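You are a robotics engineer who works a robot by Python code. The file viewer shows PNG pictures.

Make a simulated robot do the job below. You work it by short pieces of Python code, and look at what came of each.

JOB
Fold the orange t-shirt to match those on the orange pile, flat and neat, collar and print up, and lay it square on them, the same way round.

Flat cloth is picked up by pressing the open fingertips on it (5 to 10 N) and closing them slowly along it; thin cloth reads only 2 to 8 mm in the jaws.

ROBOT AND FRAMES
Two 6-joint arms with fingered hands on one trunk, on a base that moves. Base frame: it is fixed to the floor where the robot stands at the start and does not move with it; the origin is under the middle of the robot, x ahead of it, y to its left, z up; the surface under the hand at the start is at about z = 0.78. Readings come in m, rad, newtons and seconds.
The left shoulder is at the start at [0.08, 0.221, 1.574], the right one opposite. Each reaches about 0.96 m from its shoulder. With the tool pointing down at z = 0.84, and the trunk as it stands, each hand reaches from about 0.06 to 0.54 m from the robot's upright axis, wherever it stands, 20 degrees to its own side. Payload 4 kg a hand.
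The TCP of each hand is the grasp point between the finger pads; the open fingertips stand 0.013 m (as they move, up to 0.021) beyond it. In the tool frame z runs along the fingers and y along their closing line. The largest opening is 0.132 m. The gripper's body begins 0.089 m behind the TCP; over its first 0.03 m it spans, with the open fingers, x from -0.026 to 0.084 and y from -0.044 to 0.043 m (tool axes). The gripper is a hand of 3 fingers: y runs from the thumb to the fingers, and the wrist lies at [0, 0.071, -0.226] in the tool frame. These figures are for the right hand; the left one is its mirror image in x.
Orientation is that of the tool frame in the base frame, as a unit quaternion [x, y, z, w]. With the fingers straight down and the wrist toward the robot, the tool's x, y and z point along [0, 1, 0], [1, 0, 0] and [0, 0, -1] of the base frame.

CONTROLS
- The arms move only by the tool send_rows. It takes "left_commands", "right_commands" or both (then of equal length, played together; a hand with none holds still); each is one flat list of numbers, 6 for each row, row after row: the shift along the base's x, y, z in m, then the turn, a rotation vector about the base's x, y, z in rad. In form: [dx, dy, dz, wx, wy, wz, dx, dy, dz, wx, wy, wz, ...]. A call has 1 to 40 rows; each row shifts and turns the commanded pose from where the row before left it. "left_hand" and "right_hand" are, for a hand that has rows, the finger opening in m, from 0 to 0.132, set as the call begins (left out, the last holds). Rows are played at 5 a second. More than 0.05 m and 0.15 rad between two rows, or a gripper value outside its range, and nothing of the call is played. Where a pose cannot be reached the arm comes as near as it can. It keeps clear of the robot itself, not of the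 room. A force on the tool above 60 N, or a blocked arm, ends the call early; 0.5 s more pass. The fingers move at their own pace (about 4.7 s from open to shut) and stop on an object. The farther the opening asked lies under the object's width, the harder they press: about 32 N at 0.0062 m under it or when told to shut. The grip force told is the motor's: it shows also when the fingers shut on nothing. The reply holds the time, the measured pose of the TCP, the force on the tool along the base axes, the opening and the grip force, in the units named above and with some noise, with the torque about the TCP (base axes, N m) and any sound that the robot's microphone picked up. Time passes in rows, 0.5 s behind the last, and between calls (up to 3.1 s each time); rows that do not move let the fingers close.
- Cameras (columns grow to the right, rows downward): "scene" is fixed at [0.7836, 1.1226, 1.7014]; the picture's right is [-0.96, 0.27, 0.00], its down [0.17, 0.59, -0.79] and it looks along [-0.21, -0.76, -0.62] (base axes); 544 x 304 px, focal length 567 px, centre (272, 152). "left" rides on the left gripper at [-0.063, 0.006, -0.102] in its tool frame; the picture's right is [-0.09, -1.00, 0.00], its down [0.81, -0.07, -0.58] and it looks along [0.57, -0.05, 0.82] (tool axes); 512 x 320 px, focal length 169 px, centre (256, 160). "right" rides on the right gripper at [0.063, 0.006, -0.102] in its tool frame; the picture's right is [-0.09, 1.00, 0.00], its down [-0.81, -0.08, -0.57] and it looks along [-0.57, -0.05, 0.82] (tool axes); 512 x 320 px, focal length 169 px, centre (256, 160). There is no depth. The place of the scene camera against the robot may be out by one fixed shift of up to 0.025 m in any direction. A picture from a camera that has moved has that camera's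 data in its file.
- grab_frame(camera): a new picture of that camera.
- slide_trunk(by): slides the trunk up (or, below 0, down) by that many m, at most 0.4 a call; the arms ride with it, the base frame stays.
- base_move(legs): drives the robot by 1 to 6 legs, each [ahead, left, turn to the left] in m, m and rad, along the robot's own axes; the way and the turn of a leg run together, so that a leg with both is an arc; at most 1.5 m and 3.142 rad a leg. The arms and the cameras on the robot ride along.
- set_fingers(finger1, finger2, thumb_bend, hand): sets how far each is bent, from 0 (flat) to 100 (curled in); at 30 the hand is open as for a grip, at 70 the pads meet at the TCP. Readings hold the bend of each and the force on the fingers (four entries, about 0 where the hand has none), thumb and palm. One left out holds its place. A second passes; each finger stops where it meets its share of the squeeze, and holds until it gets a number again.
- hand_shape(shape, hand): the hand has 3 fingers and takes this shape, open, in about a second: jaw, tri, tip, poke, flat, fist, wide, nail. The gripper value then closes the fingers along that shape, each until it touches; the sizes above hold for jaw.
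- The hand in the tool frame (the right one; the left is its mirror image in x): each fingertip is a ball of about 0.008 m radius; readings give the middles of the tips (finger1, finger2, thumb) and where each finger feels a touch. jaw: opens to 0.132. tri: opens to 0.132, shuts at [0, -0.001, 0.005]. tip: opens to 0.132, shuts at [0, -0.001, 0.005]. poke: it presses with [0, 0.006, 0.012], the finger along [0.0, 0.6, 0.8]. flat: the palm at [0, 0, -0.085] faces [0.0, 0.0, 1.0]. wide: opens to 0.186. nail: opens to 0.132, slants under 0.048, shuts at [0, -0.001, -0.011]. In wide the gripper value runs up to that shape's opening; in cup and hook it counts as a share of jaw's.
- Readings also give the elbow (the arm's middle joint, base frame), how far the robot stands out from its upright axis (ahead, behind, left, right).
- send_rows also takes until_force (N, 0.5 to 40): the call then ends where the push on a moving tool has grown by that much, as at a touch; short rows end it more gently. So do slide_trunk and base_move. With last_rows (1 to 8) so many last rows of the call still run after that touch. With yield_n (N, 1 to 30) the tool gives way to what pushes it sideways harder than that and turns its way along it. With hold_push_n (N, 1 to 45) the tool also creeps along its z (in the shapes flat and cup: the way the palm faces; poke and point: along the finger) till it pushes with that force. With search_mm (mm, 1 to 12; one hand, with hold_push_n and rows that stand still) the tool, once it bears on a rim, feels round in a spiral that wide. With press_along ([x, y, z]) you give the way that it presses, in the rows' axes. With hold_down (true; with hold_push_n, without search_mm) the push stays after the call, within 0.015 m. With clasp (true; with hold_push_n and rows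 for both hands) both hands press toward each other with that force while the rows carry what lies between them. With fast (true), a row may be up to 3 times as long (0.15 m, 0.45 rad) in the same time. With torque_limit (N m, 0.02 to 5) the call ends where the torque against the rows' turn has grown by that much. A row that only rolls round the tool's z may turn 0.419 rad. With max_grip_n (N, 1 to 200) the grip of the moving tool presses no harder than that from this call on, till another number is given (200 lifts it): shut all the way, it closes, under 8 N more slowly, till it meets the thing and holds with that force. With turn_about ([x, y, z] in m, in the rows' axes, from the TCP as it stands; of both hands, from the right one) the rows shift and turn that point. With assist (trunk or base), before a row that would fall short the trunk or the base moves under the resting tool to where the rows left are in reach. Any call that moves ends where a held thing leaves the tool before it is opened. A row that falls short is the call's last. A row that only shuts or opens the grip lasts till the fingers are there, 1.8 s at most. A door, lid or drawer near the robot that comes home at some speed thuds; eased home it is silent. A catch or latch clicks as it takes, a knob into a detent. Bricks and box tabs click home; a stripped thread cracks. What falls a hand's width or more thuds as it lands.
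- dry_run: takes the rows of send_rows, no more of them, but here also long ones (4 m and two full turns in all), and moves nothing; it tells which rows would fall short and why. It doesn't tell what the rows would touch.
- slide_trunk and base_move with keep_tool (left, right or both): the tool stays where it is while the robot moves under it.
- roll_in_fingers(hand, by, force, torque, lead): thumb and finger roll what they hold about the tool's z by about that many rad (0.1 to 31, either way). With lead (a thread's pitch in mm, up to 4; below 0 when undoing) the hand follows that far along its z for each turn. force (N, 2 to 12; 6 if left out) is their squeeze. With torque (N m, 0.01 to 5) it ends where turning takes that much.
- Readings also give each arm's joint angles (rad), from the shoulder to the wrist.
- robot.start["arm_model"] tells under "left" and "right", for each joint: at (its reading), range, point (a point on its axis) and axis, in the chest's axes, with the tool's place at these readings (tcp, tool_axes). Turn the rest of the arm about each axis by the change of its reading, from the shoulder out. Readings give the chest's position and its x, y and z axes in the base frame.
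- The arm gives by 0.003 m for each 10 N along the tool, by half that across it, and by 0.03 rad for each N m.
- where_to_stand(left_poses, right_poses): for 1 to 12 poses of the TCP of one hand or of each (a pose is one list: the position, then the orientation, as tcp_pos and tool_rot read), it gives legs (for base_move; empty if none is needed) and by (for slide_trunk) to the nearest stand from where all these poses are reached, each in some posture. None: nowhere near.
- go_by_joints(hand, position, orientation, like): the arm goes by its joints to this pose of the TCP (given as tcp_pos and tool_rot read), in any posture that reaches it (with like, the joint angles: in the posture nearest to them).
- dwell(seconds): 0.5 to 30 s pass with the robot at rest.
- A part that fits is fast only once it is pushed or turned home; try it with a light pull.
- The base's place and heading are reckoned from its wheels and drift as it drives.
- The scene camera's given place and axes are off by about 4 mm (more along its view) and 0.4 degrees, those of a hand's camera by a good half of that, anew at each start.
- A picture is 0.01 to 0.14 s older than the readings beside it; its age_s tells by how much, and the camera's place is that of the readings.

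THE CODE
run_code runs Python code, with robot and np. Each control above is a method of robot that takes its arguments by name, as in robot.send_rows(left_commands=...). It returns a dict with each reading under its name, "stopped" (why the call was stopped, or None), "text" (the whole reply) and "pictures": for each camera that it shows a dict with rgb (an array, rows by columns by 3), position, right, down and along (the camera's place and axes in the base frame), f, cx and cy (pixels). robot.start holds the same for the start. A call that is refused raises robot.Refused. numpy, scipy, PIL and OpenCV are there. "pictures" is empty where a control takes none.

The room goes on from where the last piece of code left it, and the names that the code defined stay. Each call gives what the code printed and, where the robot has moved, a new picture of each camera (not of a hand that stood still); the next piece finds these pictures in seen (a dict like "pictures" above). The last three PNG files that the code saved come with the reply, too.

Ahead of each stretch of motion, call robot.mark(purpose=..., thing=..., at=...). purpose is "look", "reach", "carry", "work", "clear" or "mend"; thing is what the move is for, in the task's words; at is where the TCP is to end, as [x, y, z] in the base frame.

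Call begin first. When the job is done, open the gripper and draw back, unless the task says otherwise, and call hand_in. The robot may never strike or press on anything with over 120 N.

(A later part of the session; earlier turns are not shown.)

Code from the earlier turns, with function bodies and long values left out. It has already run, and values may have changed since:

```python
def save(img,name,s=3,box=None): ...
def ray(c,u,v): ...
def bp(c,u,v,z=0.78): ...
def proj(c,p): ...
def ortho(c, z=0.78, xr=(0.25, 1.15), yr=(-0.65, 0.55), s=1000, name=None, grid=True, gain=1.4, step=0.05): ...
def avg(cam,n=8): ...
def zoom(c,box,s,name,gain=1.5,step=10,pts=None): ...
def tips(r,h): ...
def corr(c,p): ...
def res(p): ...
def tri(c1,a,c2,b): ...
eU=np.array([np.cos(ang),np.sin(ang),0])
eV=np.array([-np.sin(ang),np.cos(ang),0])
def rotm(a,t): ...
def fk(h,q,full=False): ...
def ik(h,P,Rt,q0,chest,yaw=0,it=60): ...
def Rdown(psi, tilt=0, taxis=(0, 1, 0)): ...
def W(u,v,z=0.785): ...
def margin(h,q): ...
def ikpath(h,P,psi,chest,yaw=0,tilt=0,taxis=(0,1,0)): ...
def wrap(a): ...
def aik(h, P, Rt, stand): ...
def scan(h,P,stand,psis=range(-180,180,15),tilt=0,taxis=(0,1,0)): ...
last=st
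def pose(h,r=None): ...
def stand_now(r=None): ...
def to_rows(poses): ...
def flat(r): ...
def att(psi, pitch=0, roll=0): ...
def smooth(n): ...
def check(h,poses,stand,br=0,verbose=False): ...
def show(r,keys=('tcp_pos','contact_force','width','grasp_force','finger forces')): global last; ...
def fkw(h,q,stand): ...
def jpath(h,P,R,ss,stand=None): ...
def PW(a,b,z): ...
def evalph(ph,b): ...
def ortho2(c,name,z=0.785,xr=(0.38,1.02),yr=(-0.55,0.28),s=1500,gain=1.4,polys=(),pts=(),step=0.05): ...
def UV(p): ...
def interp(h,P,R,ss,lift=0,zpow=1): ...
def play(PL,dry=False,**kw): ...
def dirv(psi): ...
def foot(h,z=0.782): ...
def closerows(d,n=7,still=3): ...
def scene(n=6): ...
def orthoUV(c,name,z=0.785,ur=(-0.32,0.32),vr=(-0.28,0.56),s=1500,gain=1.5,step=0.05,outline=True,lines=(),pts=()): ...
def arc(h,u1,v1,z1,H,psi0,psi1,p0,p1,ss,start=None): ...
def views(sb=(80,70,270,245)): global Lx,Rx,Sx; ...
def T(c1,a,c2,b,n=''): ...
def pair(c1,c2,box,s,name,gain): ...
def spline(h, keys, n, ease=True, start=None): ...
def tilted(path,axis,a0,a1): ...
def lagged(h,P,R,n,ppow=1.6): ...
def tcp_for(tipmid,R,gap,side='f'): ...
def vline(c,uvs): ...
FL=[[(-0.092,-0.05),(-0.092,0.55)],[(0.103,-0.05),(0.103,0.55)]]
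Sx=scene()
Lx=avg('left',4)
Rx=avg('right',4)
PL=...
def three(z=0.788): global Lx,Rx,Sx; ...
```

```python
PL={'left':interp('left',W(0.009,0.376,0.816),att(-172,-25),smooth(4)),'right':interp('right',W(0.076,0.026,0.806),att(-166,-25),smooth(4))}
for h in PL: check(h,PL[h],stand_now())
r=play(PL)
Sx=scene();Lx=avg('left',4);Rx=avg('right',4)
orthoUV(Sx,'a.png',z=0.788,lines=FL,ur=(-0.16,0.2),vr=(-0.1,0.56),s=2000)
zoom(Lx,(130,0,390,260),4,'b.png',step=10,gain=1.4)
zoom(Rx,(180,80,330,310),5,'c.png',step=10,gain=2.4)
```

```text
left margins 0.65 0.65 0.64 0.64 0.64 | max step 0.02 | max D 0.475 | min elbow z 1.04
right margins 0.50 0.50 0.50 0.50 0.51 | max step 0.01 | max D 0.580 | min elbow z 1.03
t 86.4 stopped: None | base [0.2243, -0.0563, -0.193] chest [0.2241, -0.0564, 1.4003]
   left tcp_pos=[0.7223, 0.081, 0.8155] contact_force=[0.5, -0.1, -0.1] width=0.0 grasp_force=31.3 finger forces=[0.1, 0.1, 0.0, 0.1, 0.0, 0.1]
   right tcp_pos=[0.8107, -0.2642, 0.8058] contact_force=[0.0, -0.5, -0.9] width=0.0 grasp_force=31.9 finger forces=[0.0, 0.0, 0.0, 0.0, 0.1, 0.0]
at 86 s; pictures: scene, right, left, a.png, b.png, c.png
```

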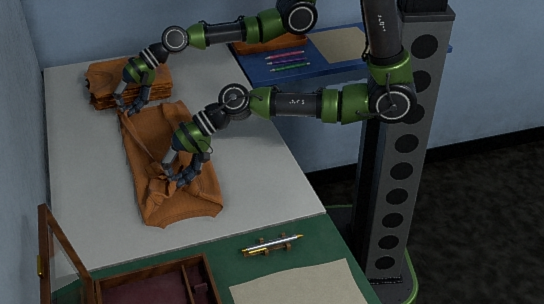

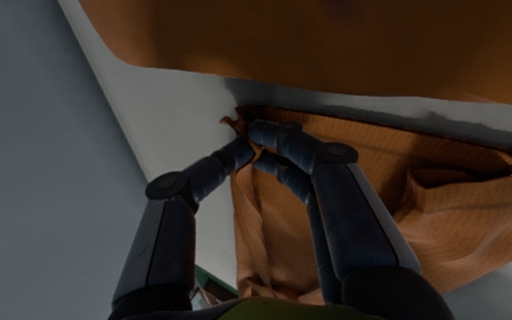

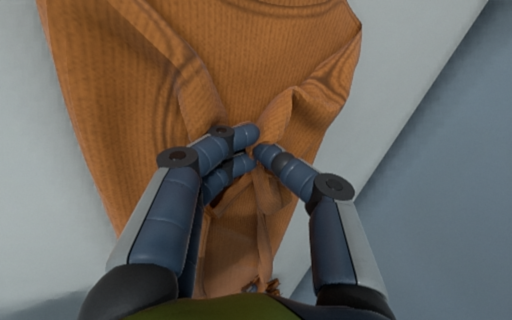

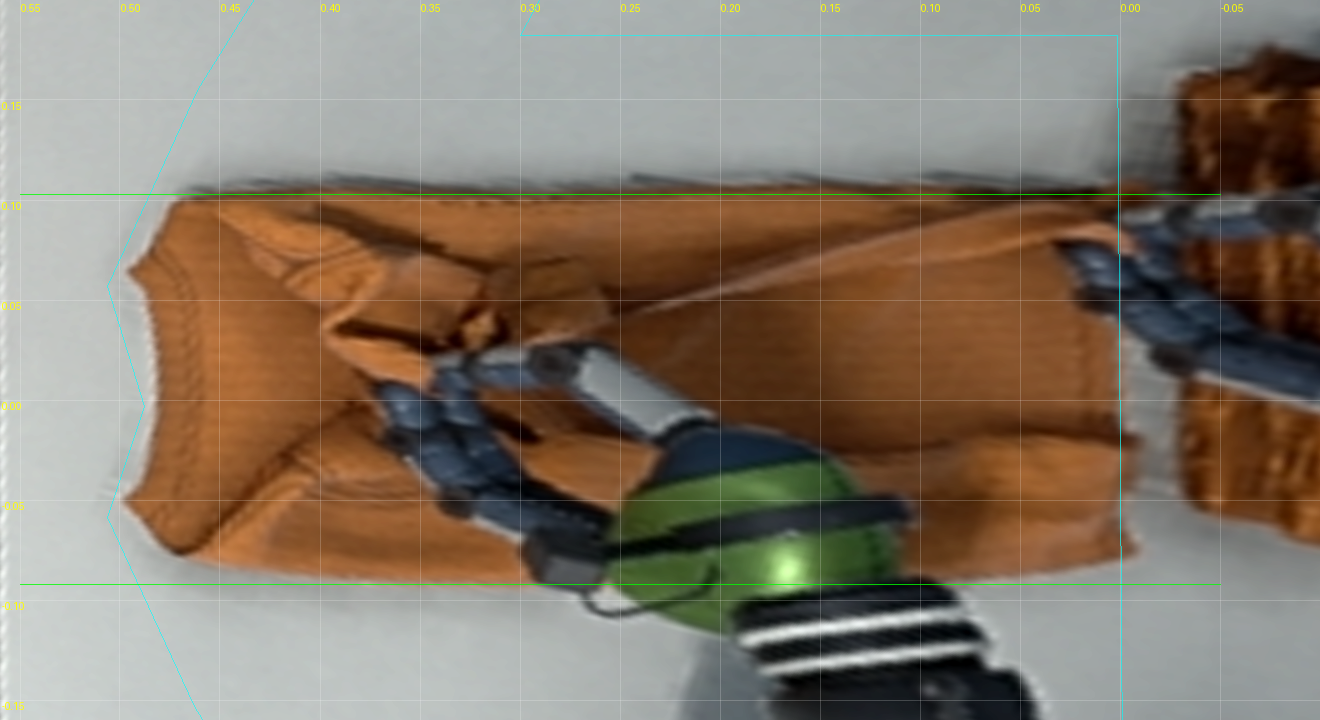

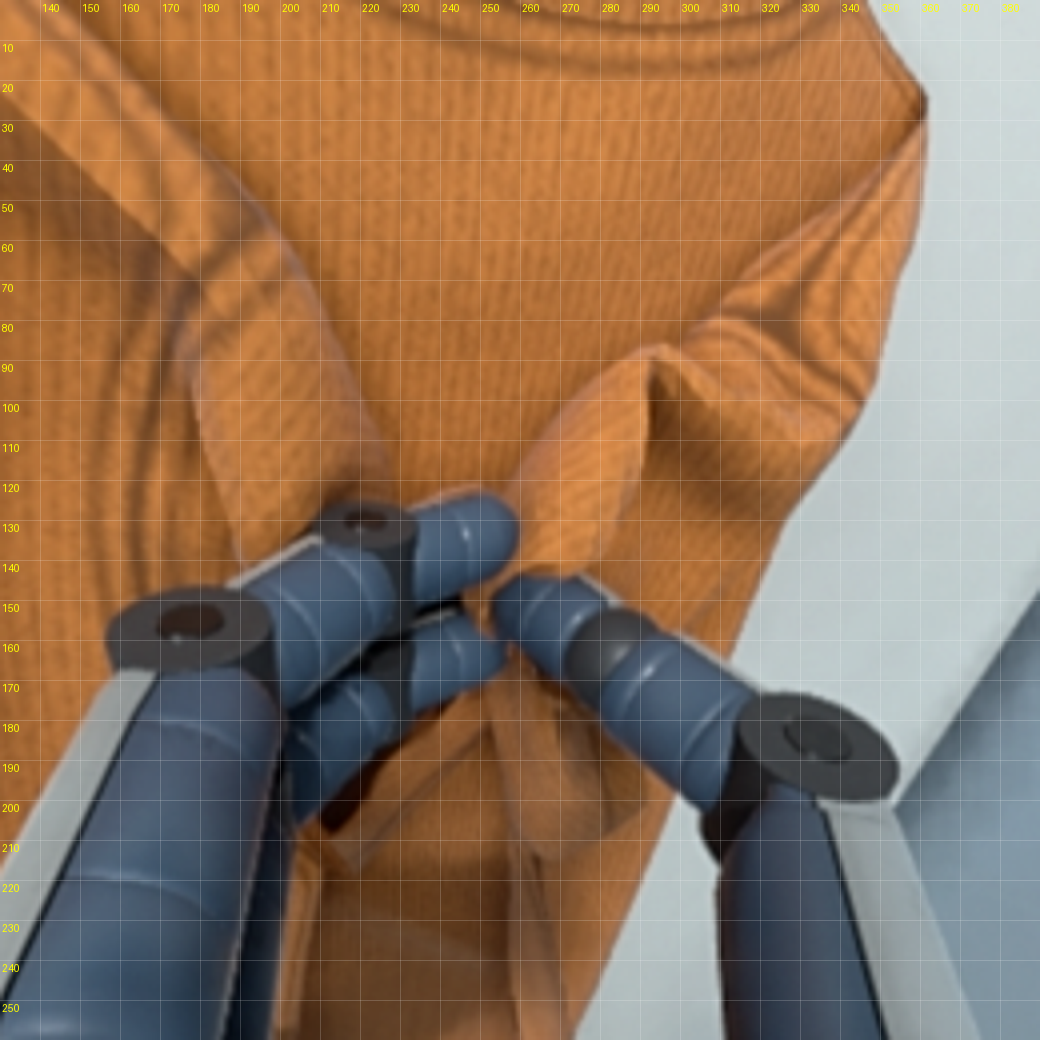

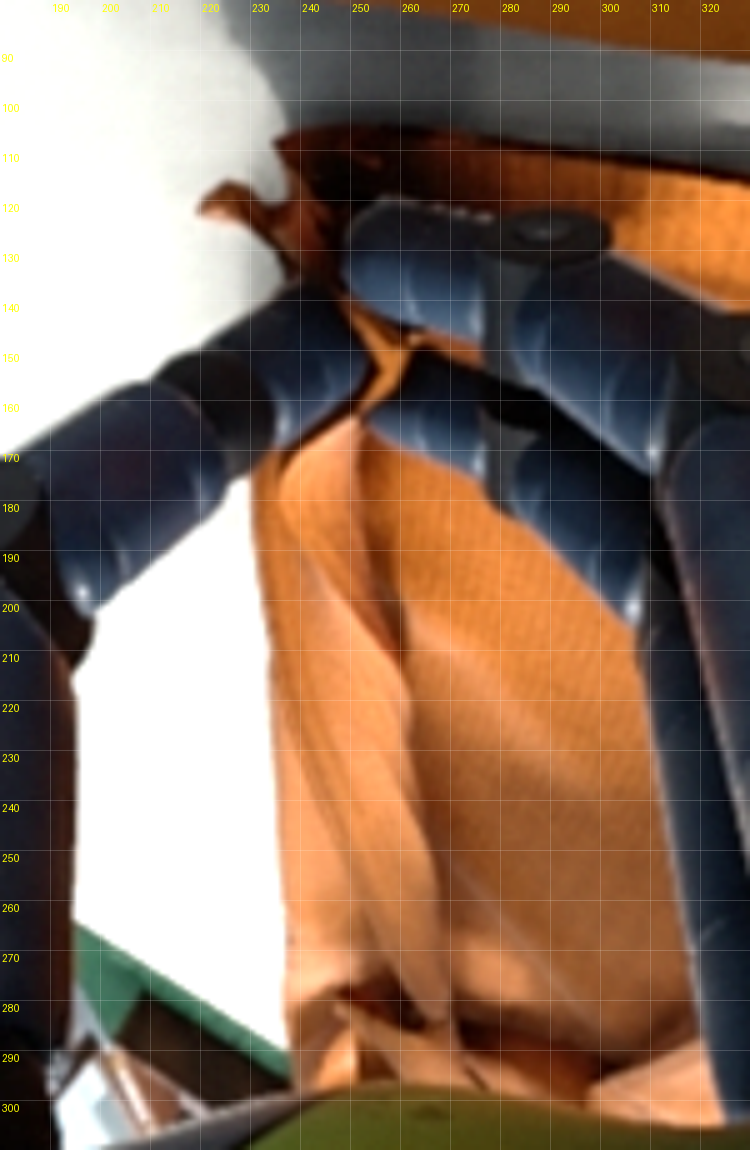

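```python
robot.mark(purpose='work',thing='orange t-shirt, smooth the folded-in ends',at=[float(x) for x in W(0.04,0.026,0.808)])
PL={'left':spline('left',[(0,0,0,0,-172,-25,0),(0.5,-0.012,0.374,0.822,-170,-8,0),(1,0.02,0.36,0.862,-165,0,0)],11,ease=False),
    'right':spline('right',[(0,0,0,0,-166,-25,0),(0.55,0.058,0.026,0.808,-163,-2,0),(1,0.036,0.024,0.809,-160,8,0)],11,ease=False)}
for h in PL: check(h,PL[h],stand_now())
r=play(PL,left_hand=0.034,right_hand=0.032)
Sx=scene();Lx=avg('left',4);Rx=avg('right',4)
orthoUV(Sx,'a.png',z=0.788,lines=FL,ur=(-0.16,0.2),vr=(-0.1,0.56),s=2000)
zoom(Lx,(130,0,390,260),4,'b.png',step=10,gain=1.4)
zoom(Rx,(160,70,330,310),5,'c.png',step=10,gain=2.4)
```

```text
left margins 0.64 0.61 0.59 0.58 0.54 0.50 0.48 0.46 0.44 0.44 0.43 0.43 | max step 0.13 | max D 0.472 | min elbow z 1.02
right margins 0.51 0.40 0.33 0.29 0.26 0.25 0.23 0.23 0.23 0.23 0.23 0.24 | max step 0.12 | max D 0.591 | min elbow z 1.03
t 89.2 stopped: None | base [0.2243, -0.0563, -0.193] chest [0.2252, -0.0566, 1.4003]
   left tcp_pos=[0.7341, 0.0654, 0.8619] contact_force=[-1.1, 0.2, 0.2] width=0.0338 grasp_force=0.0 finger forces=[0.1, 0.1, 0.0, 0.1, 0.0, 0.0]
   right tcp_pos=[0.7708, -0.2697, 0.8092] contact_force=[-0.2, -0.2, 1.0] width=0.0329 grasp_force=0.1 finger forces=[0.0, 0.1, 0.0, 0.0, 0.0, 0.0]
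at 89 s; pictures: scene, right, left, a.png, b.png, c.png
```

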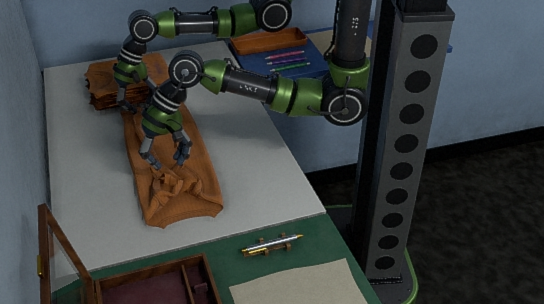

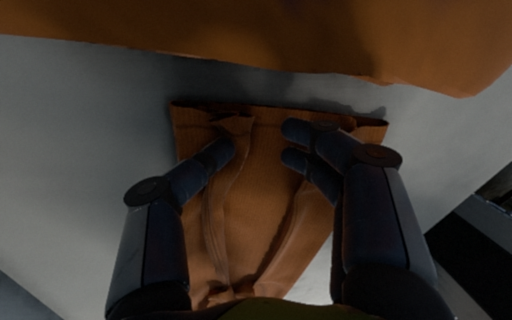

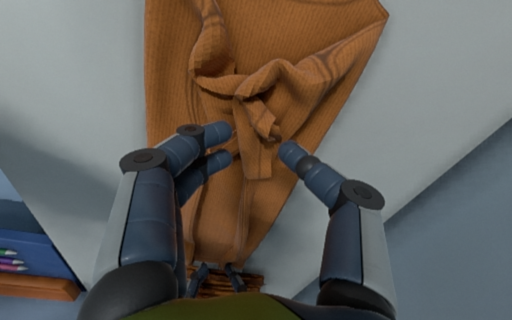

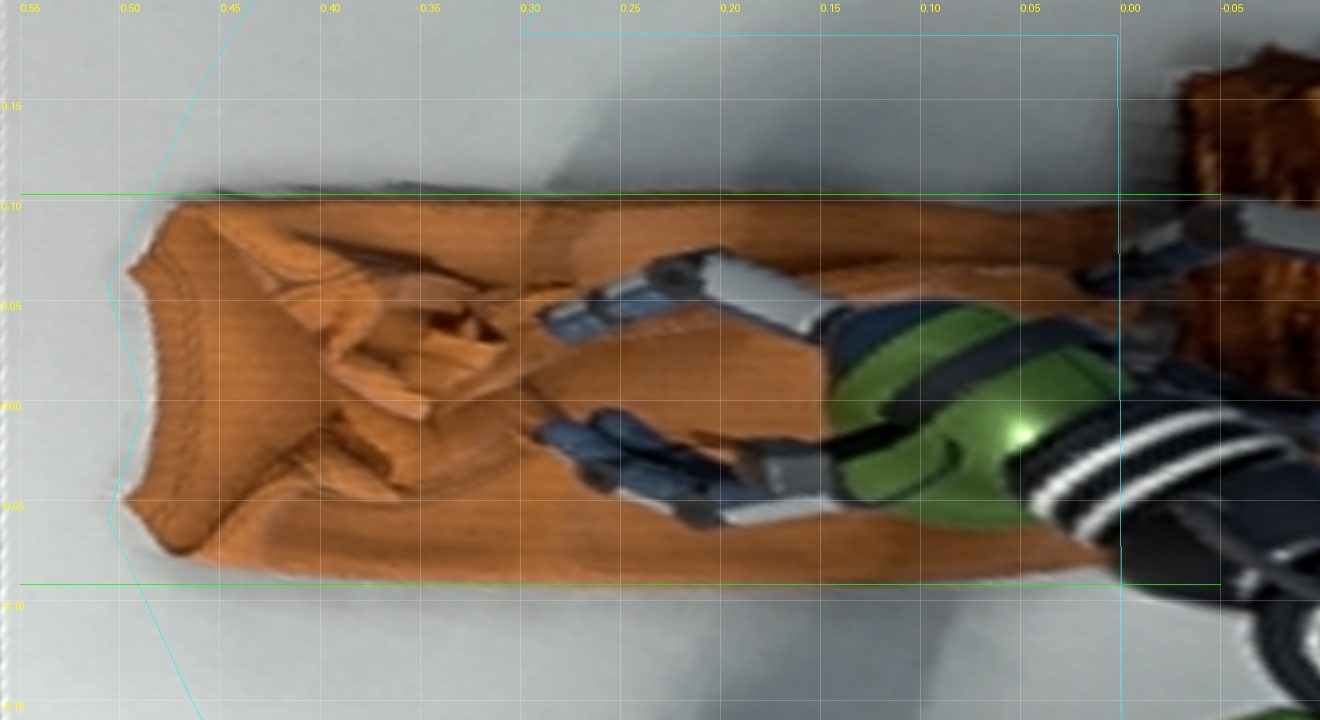

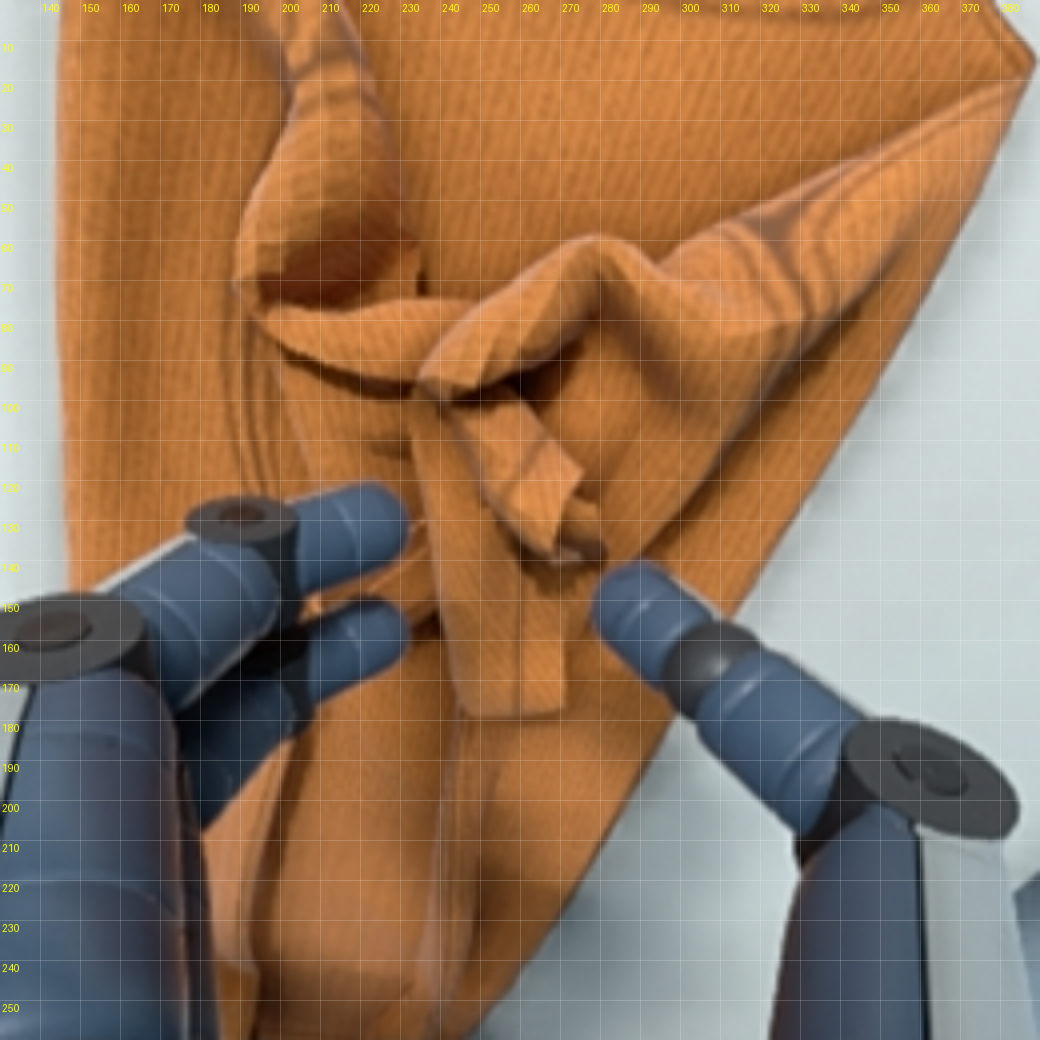

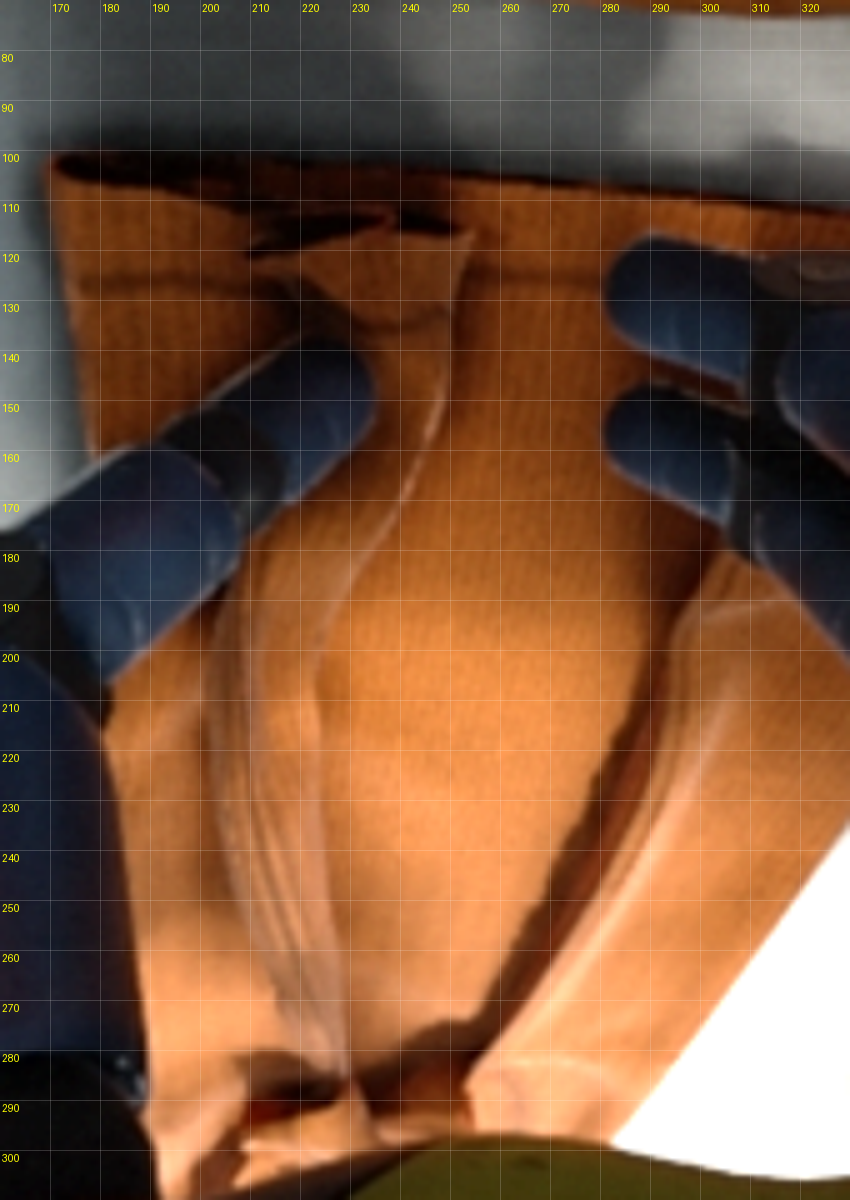

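```python
Sx=scene(14)
pts=[bp(Lx,275.5,117.5,z) for z in (0.79,0.80,0.81,0.82,0.83)]+[bp(Lx,268,138,z) for z in (0.79,0.80,0.81,0.82,0.83)]+[bp(Lx,271,177,z) for z in (0.79,0.80,0.81,0.82,0.83)]
zoom(Sx,(135,150,205,215),15,'a.png',gain=1.9,pts=pts)
print(UV(np.array(pts)))
zoom(avg('left',10),(215,50,325,190),8,'b.png',gain=1.4)
zoom(avg('right',12),(180,265,290,310),12,'c.png',gain=1.8,pts=pts)
```

```text
[[0.0409 0.3637]
 [0.0386 0.3671]
 [0.0364 0.3704]
 [0.0342 0.3738]
 [0.032  0.3771]
 [0.0413 0.3383]
 [0.0391 0.3431]
 [0.0368 0.3479]
 [0.0346 0.3527]
 [0.0323 0.3575]
 [0.0648 0.2838]
 [0.0612 0.2918]
 [0.0576 0.2997]
 [0.054  0.3076]
 [0.0504 0.3156]]
at 89 s; pictures: a.png, b.png, c.png
```

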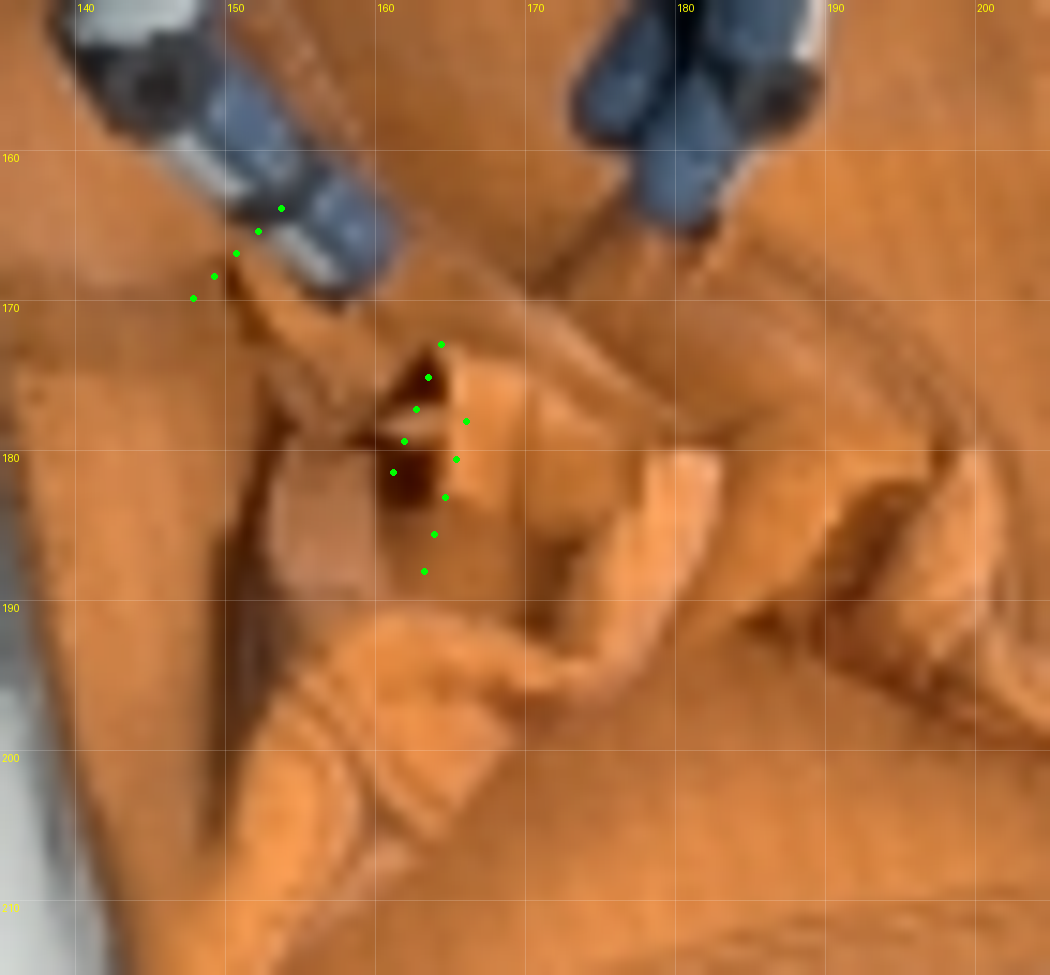

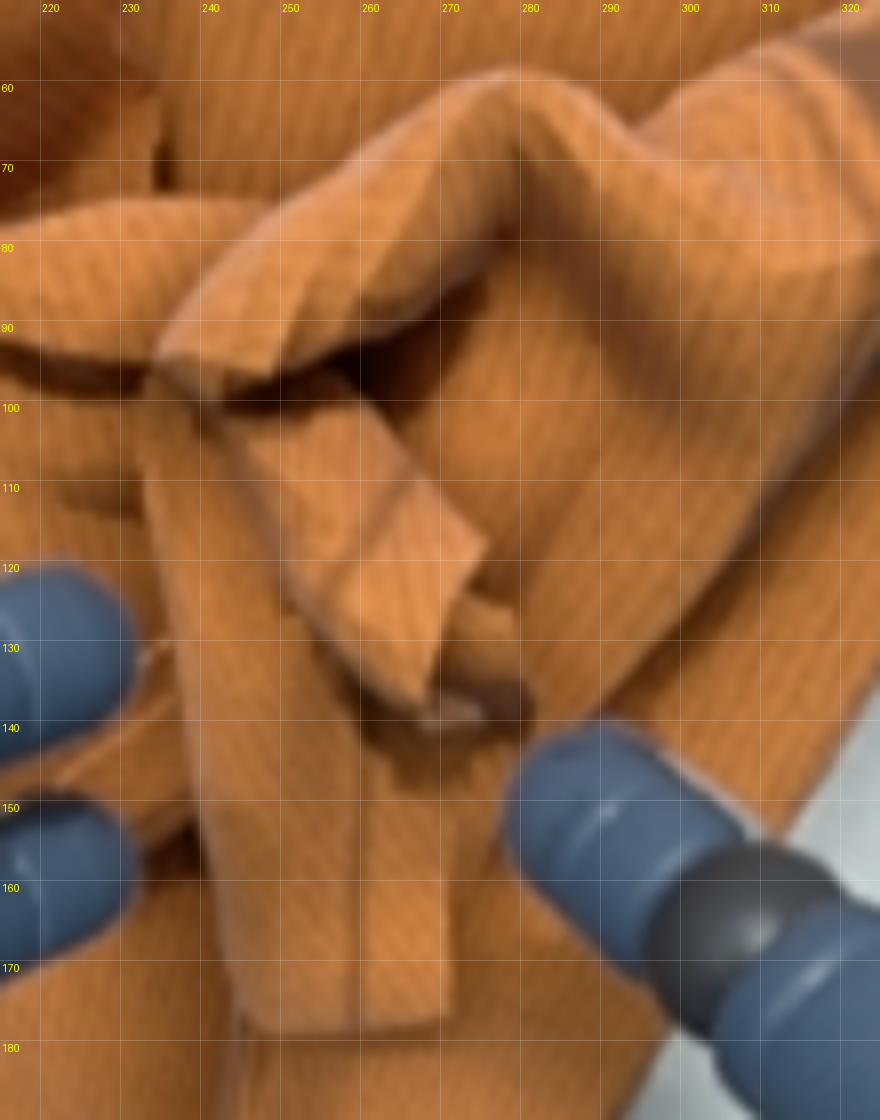

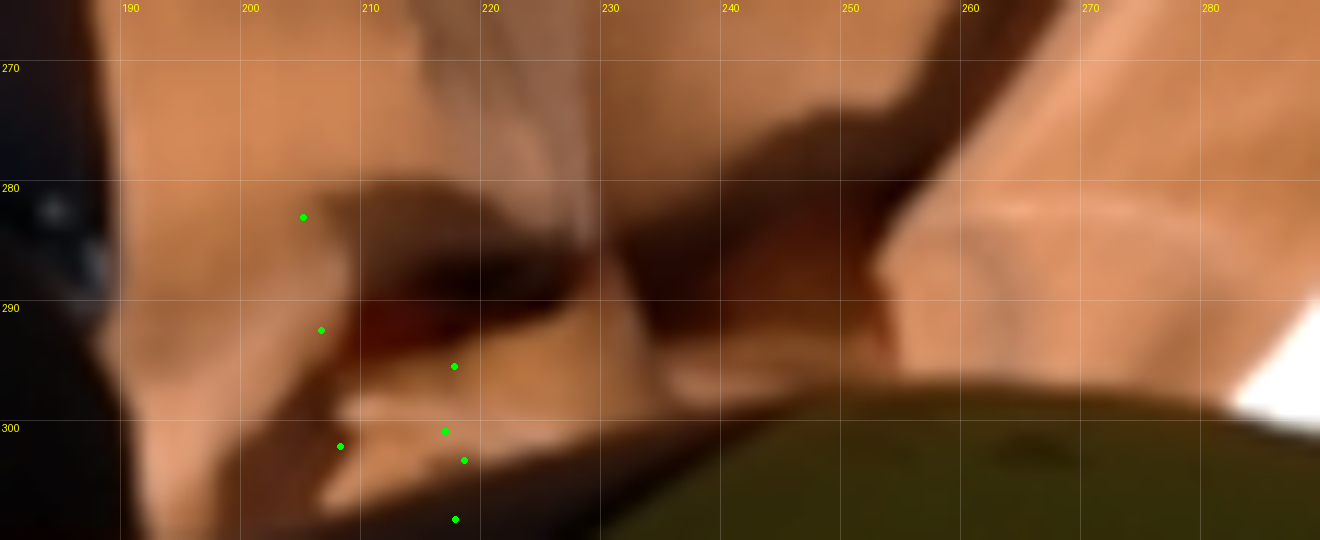

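```python
n=9
p0,R0_=pose('right'); t0=tips(last,'right')[2]; print(t0,UV(t0))
path=[(p0,R0_)]
for i in range(1,n+1):
    s=i/n; R=att(-159,8+7*min(1,s*2))
    tip=t0-eU*0.042*max(0,(i-1)/(n-1))+eV*0.0; tip[2]=t0[2]-0.003*min(1,i/3)
    path.append((tcp_for(tip,R,0.0329,'t'),R))
PL={'right':path,'left':interp('left',W(0.032,0.359,0.85),att(-116,1.5),smooth(n))}
for h in PL: check(h,PL[h],stand_now())
r=play(PL)
Lb=Lx
Sx=scene();Lx=avg('left',4);Rx=avg('right',4)
orthoUV(Rx,'a.png',z=0.789,lines=FL,ur=(-0.13,0.15),vr=(-0.05,0.35),s=3000,gain=2.4,step=0.02)
zoom(Lx,(190,60,340,210),7,'b.png',step=10,gain=1.4,pts=foot('left',0.817))
zoom(Rx,(130,70,330,310),5,'c.png',step=10,gain=2.4)
```

```text
[ 0.7942 -0.2612  0.8015] [0.06   0.0304]
right margins 0.24 0.25 0.24 0.23 0.23 0.22 0.22 0.22 0.22 0.22 | max step 0.03 | max D 0.598 | min elbow z 1.04
left margins 0.43 0.50 0.59 0.62 0.56 0.50 0.43 0.37 0.33 0.29 | max step 0.11 | max D 0.510 | min elbow z 1.02
t 91.6 stopped: None | base [0.2243, -0.0563, -0.193] chest [0.2252, -0.0567, 1.4003]
   left tcp_pos=[0.7465, 0.0654, 0.8506] contact_force=[-0.9, -0.3, -0.7] width=0.0338 grasp_force=0.1 finger forces=[0.0, 0.0, 0.0, 0.0, 0.0, 0.0]
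   right tcp_pos=[0.7313, -0.2717, 0.8082] contact_force=[0.4, -0.1, 1.4] width=0.0329 grasp_force=0.0 finger forces=[0.0, 0.0, 0.0, 0.0, 0.0, 0.0]
at 92 s; pictures: scene, right, left, a.png, b.png, c.png
```

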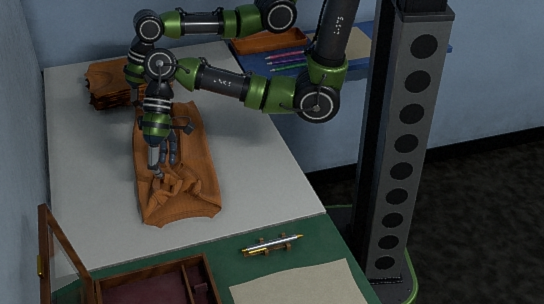

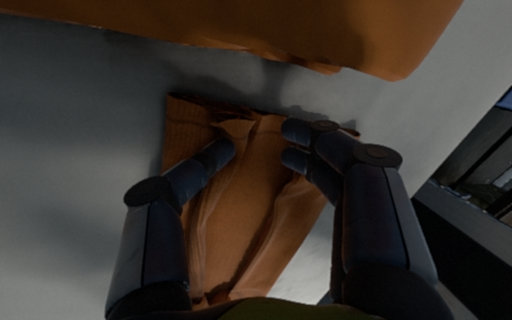

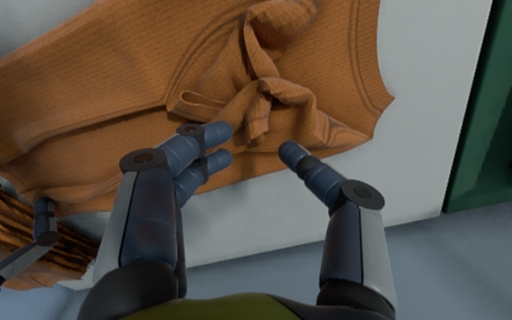

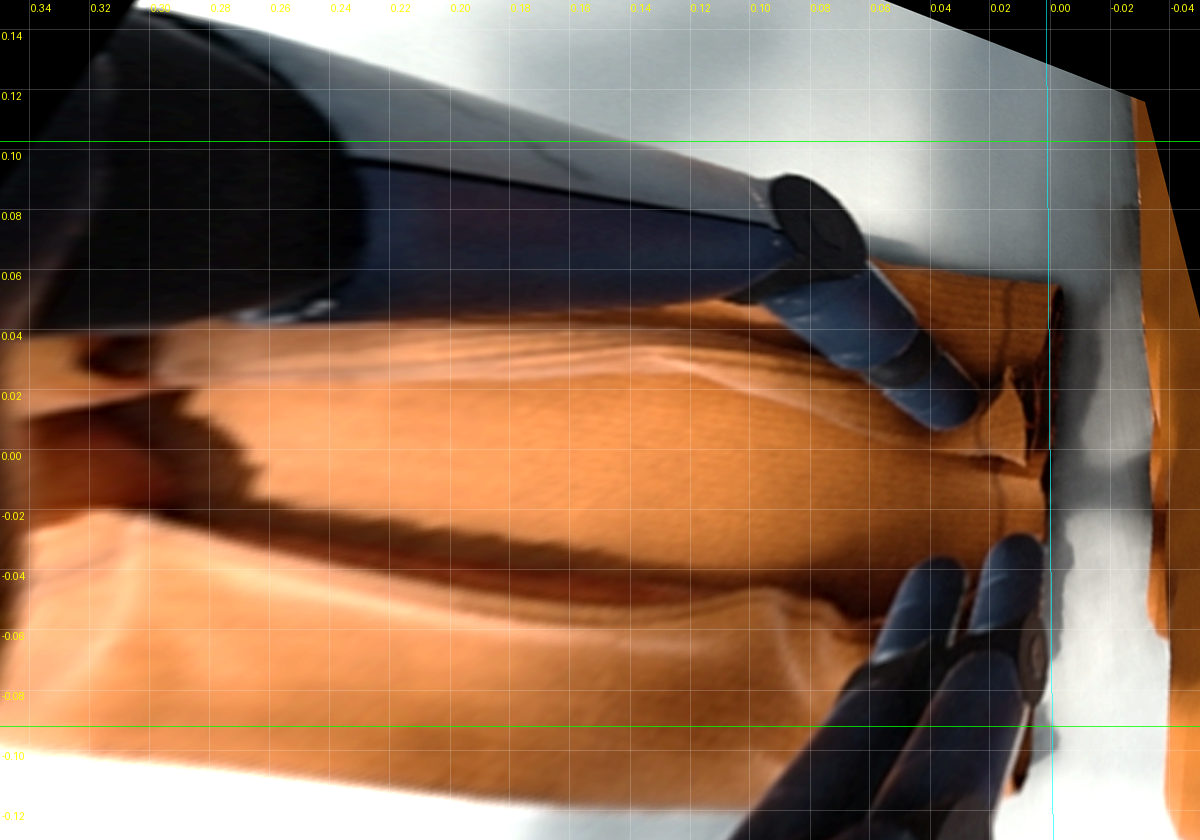

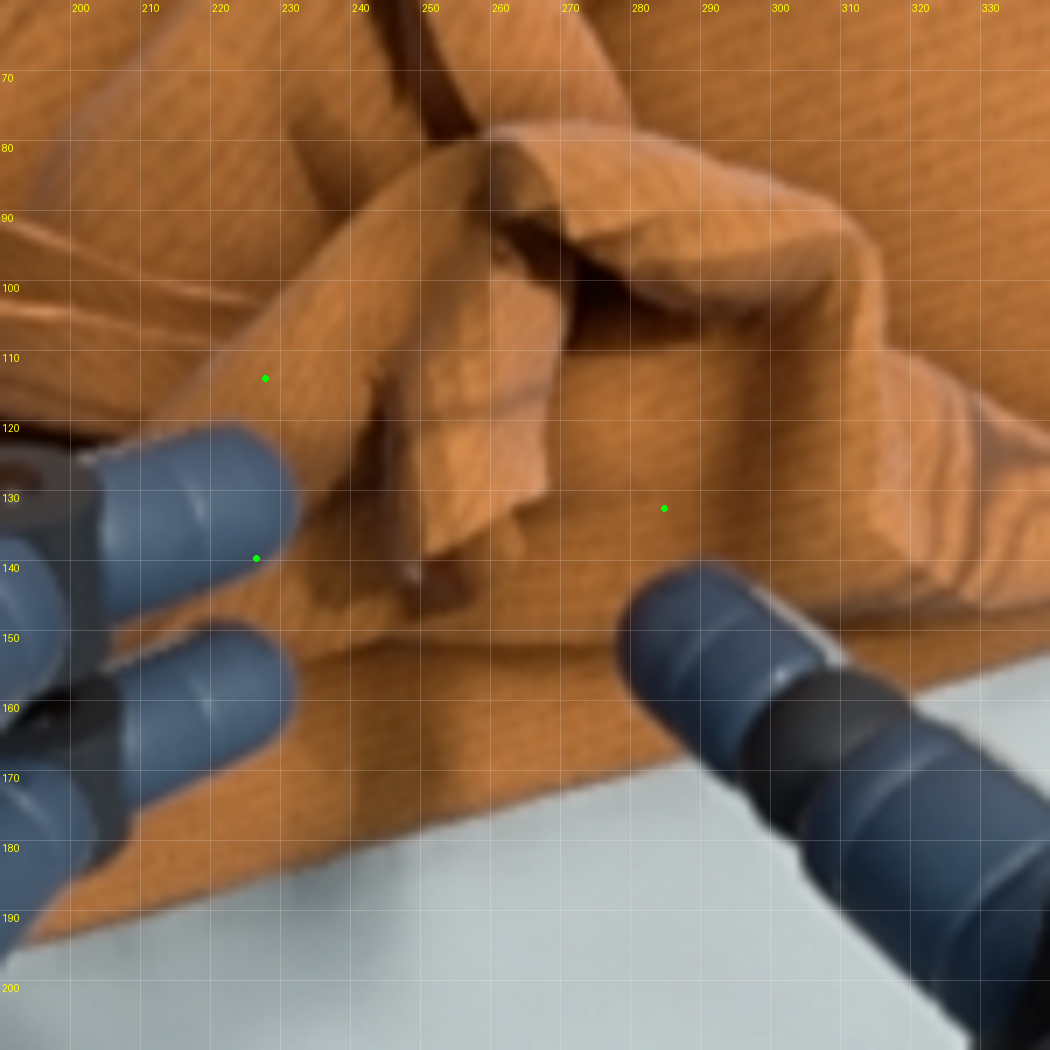

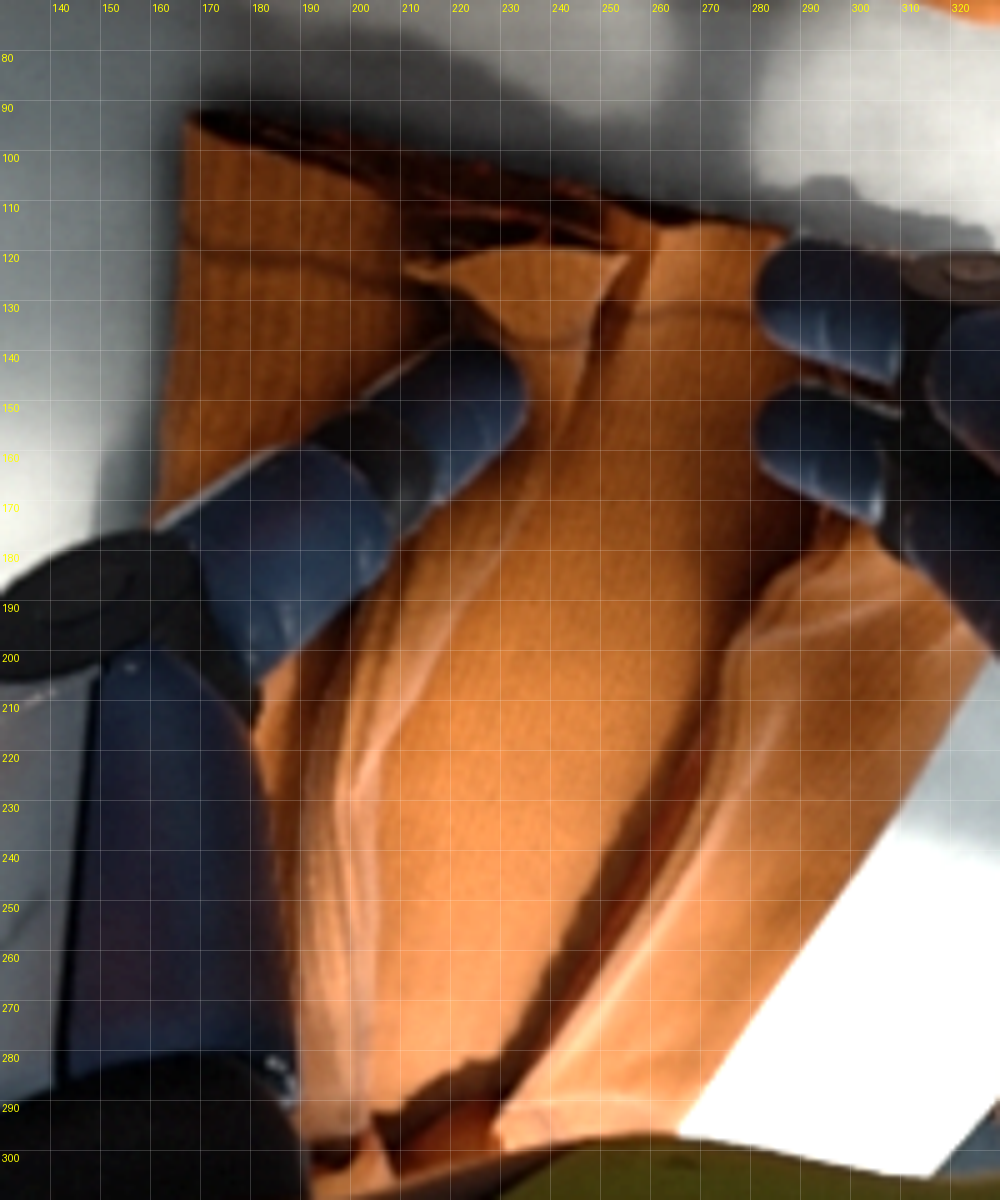

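```python
T(Lb,(275.5,117.5),Lx,(268,130.5),'tip');T(Lb,(268,138),Lx,(251,139),'high');T(Lb,(235,95),Lx,(259,80),'oldpinch');T(Lb,(278,59),Lx,(311,92),'kink');T(Lb,(325,58),Lx,(331,124),'junction');T(Lb,(279,126),Lx,(264,139),'under')
robot.mark(purpose='mend',thing='orange t-shirt, hem end shifted',at=[float(x) for x in pose('right')[0]+eU*0.047])
PL={'right':interp('right',pose('right')[0]+eU*0.047,pose('right')[1],smooth(8))}
r=play(PL)
Sx=scene();Rx=avg('right',4);Lx=avg('left',4)
orthoUV(Rx,'a.png',z=0.789,lines=FL,ur=(-0.13,0.15),vr=(-0.05,0.35),s=3000,gain=2.4,step=0.02)
orthoUV(Sx,'b.png',z=0.788,lines=FL,ur=(-0.16,0.2),vr=(-0.1,0.56),s=2000)
zoom(Lx,(190,60,340,210),7,'c.png',step=10,gain=1.4,pts=foot('left',0.817))
```

```text
tip uv [0.0371 0.3696] z 0.8128 err 0.0041
high uv [0.034  0.3544] z 0.8249 err 0.0016
oldpinch uv [-0.0036  0.3784] z 0.8115 err 0.0031
kink uv [0.0235 0.4139] z 0.8033 err 0.0038
junction uv [0.0623 0.4257] z 0.7967 err 0.0045
under uv [0.0429 0.3633] z 0.8143 err 0.0039
t 93.7 stopped: None | base [0.2243, -0.0563, -0.193] chest [0.2256, -0.0567, 1.4003]
   left tcp_pos=[0.746, 0.0656, 0.8498] contact_force=[-0.5, 0.2, 0.1] width=0.0338 grasp_force=0.1 finger forces=[0.0, 0.0, 0.1, 0.0, 0.1, 0.0]
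   right tcp_pos=[0.7778, -0.2686, 0.8082] contact_force=[0.0, 0.6, 1.1] width=0.0329 grasp_force=0.1 finger forces=[0.0, 0.0, 0.0, 0.0, 0.1, 0.1]
at 94 s; pictures: scene, right, a.png, b.png, c.png
```

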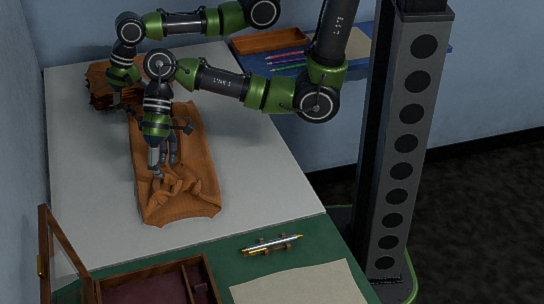

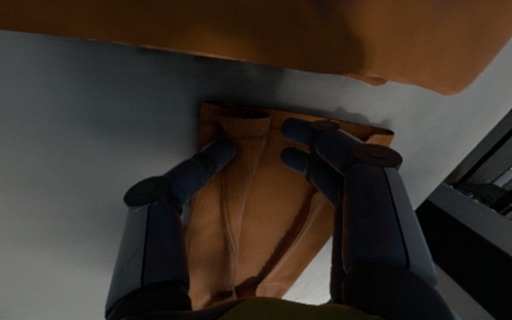

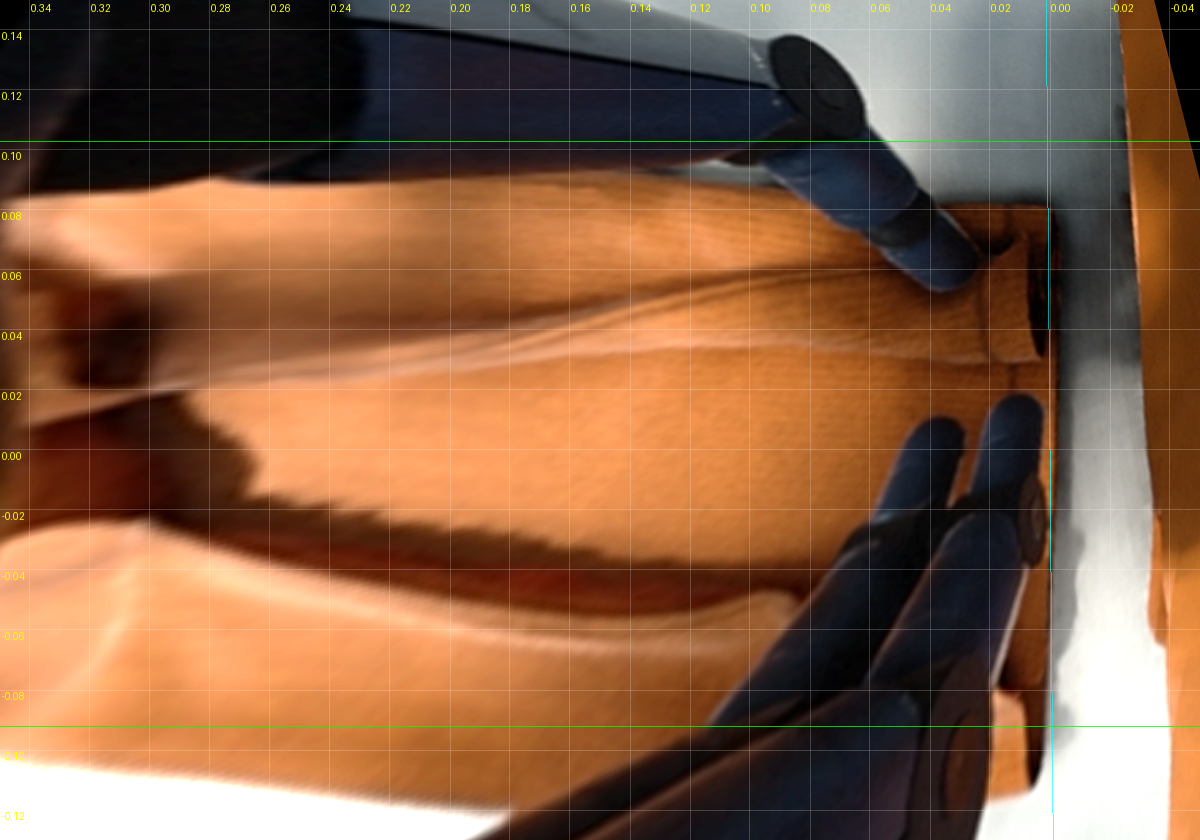

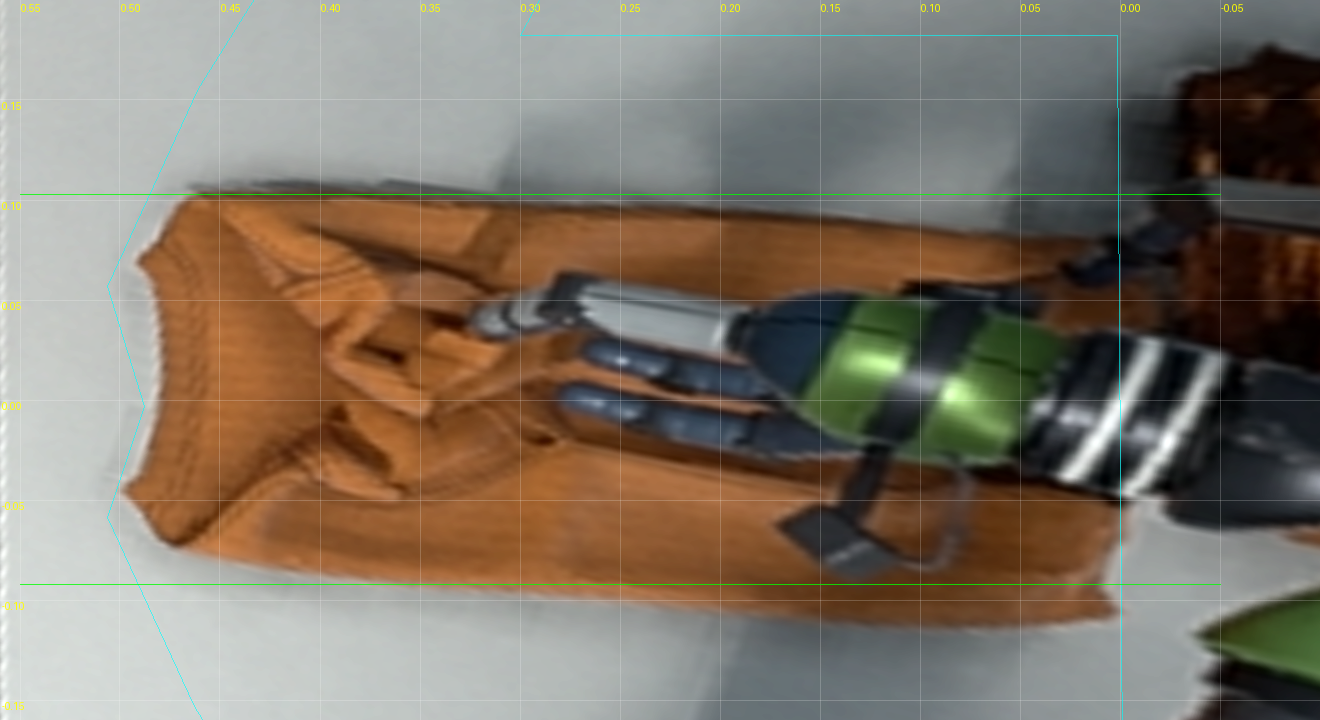

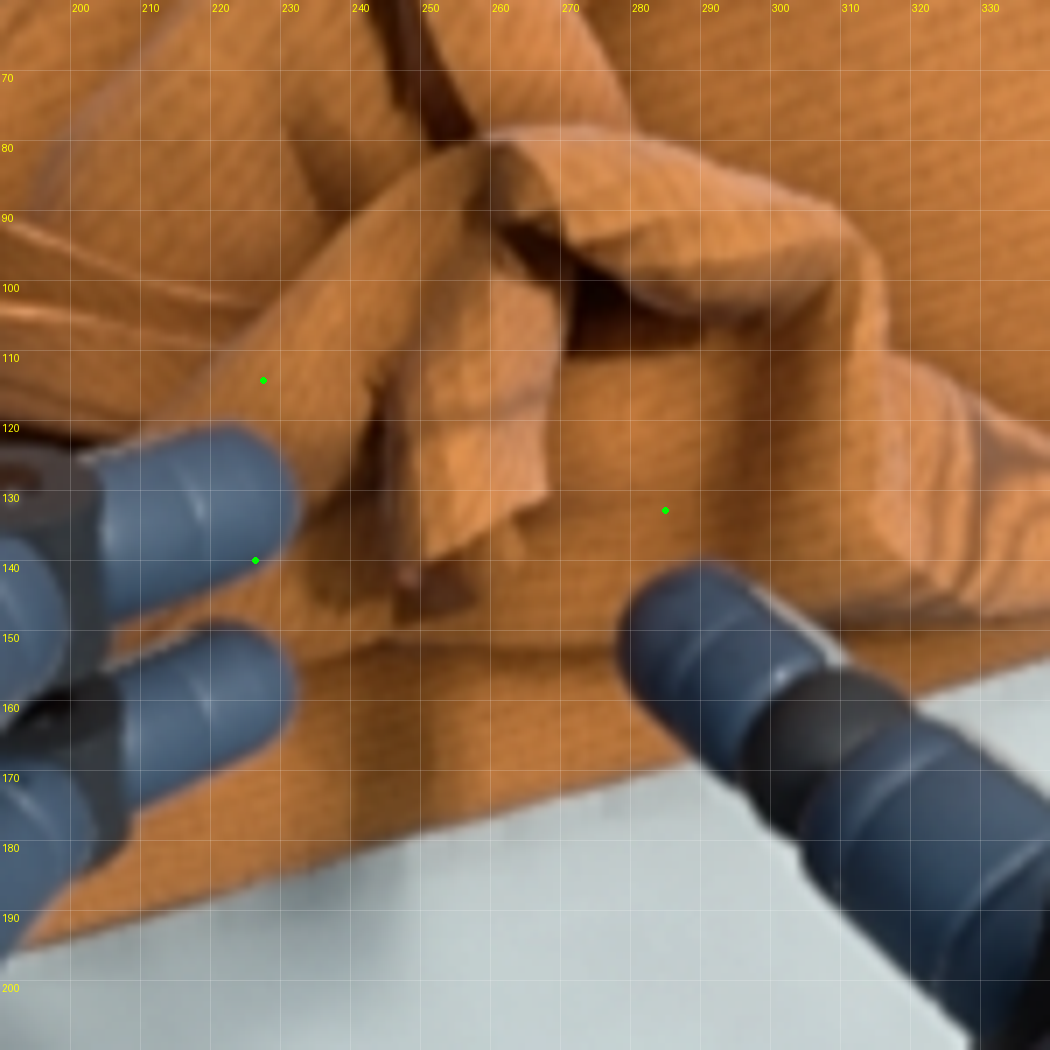

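```python
import inspect
print(pose('left'),pose('right'))
```

```text
(array([0.746 , 0.0656, 0.8498]), array([[ 0.8987, -0.4385, -0.0069],
       [-0.4386, -0.8984, -0.021 ],
       [ 0.003 ,  0.0219, -0.9998]])) (array([ 0.7778, -0.2686,  0.8082]), array([[ 0.3534, -0.9038, -0.2413],
       [-0.9355, -0.3415, -0.0911],
       [-0.0001,  0.2579, -0.9662]]))
at 94 s; pictures: none, as the robot has not moved
```

```python
views()
```

```text
at 94 s; pictures: a.png, b.png, c.png
```

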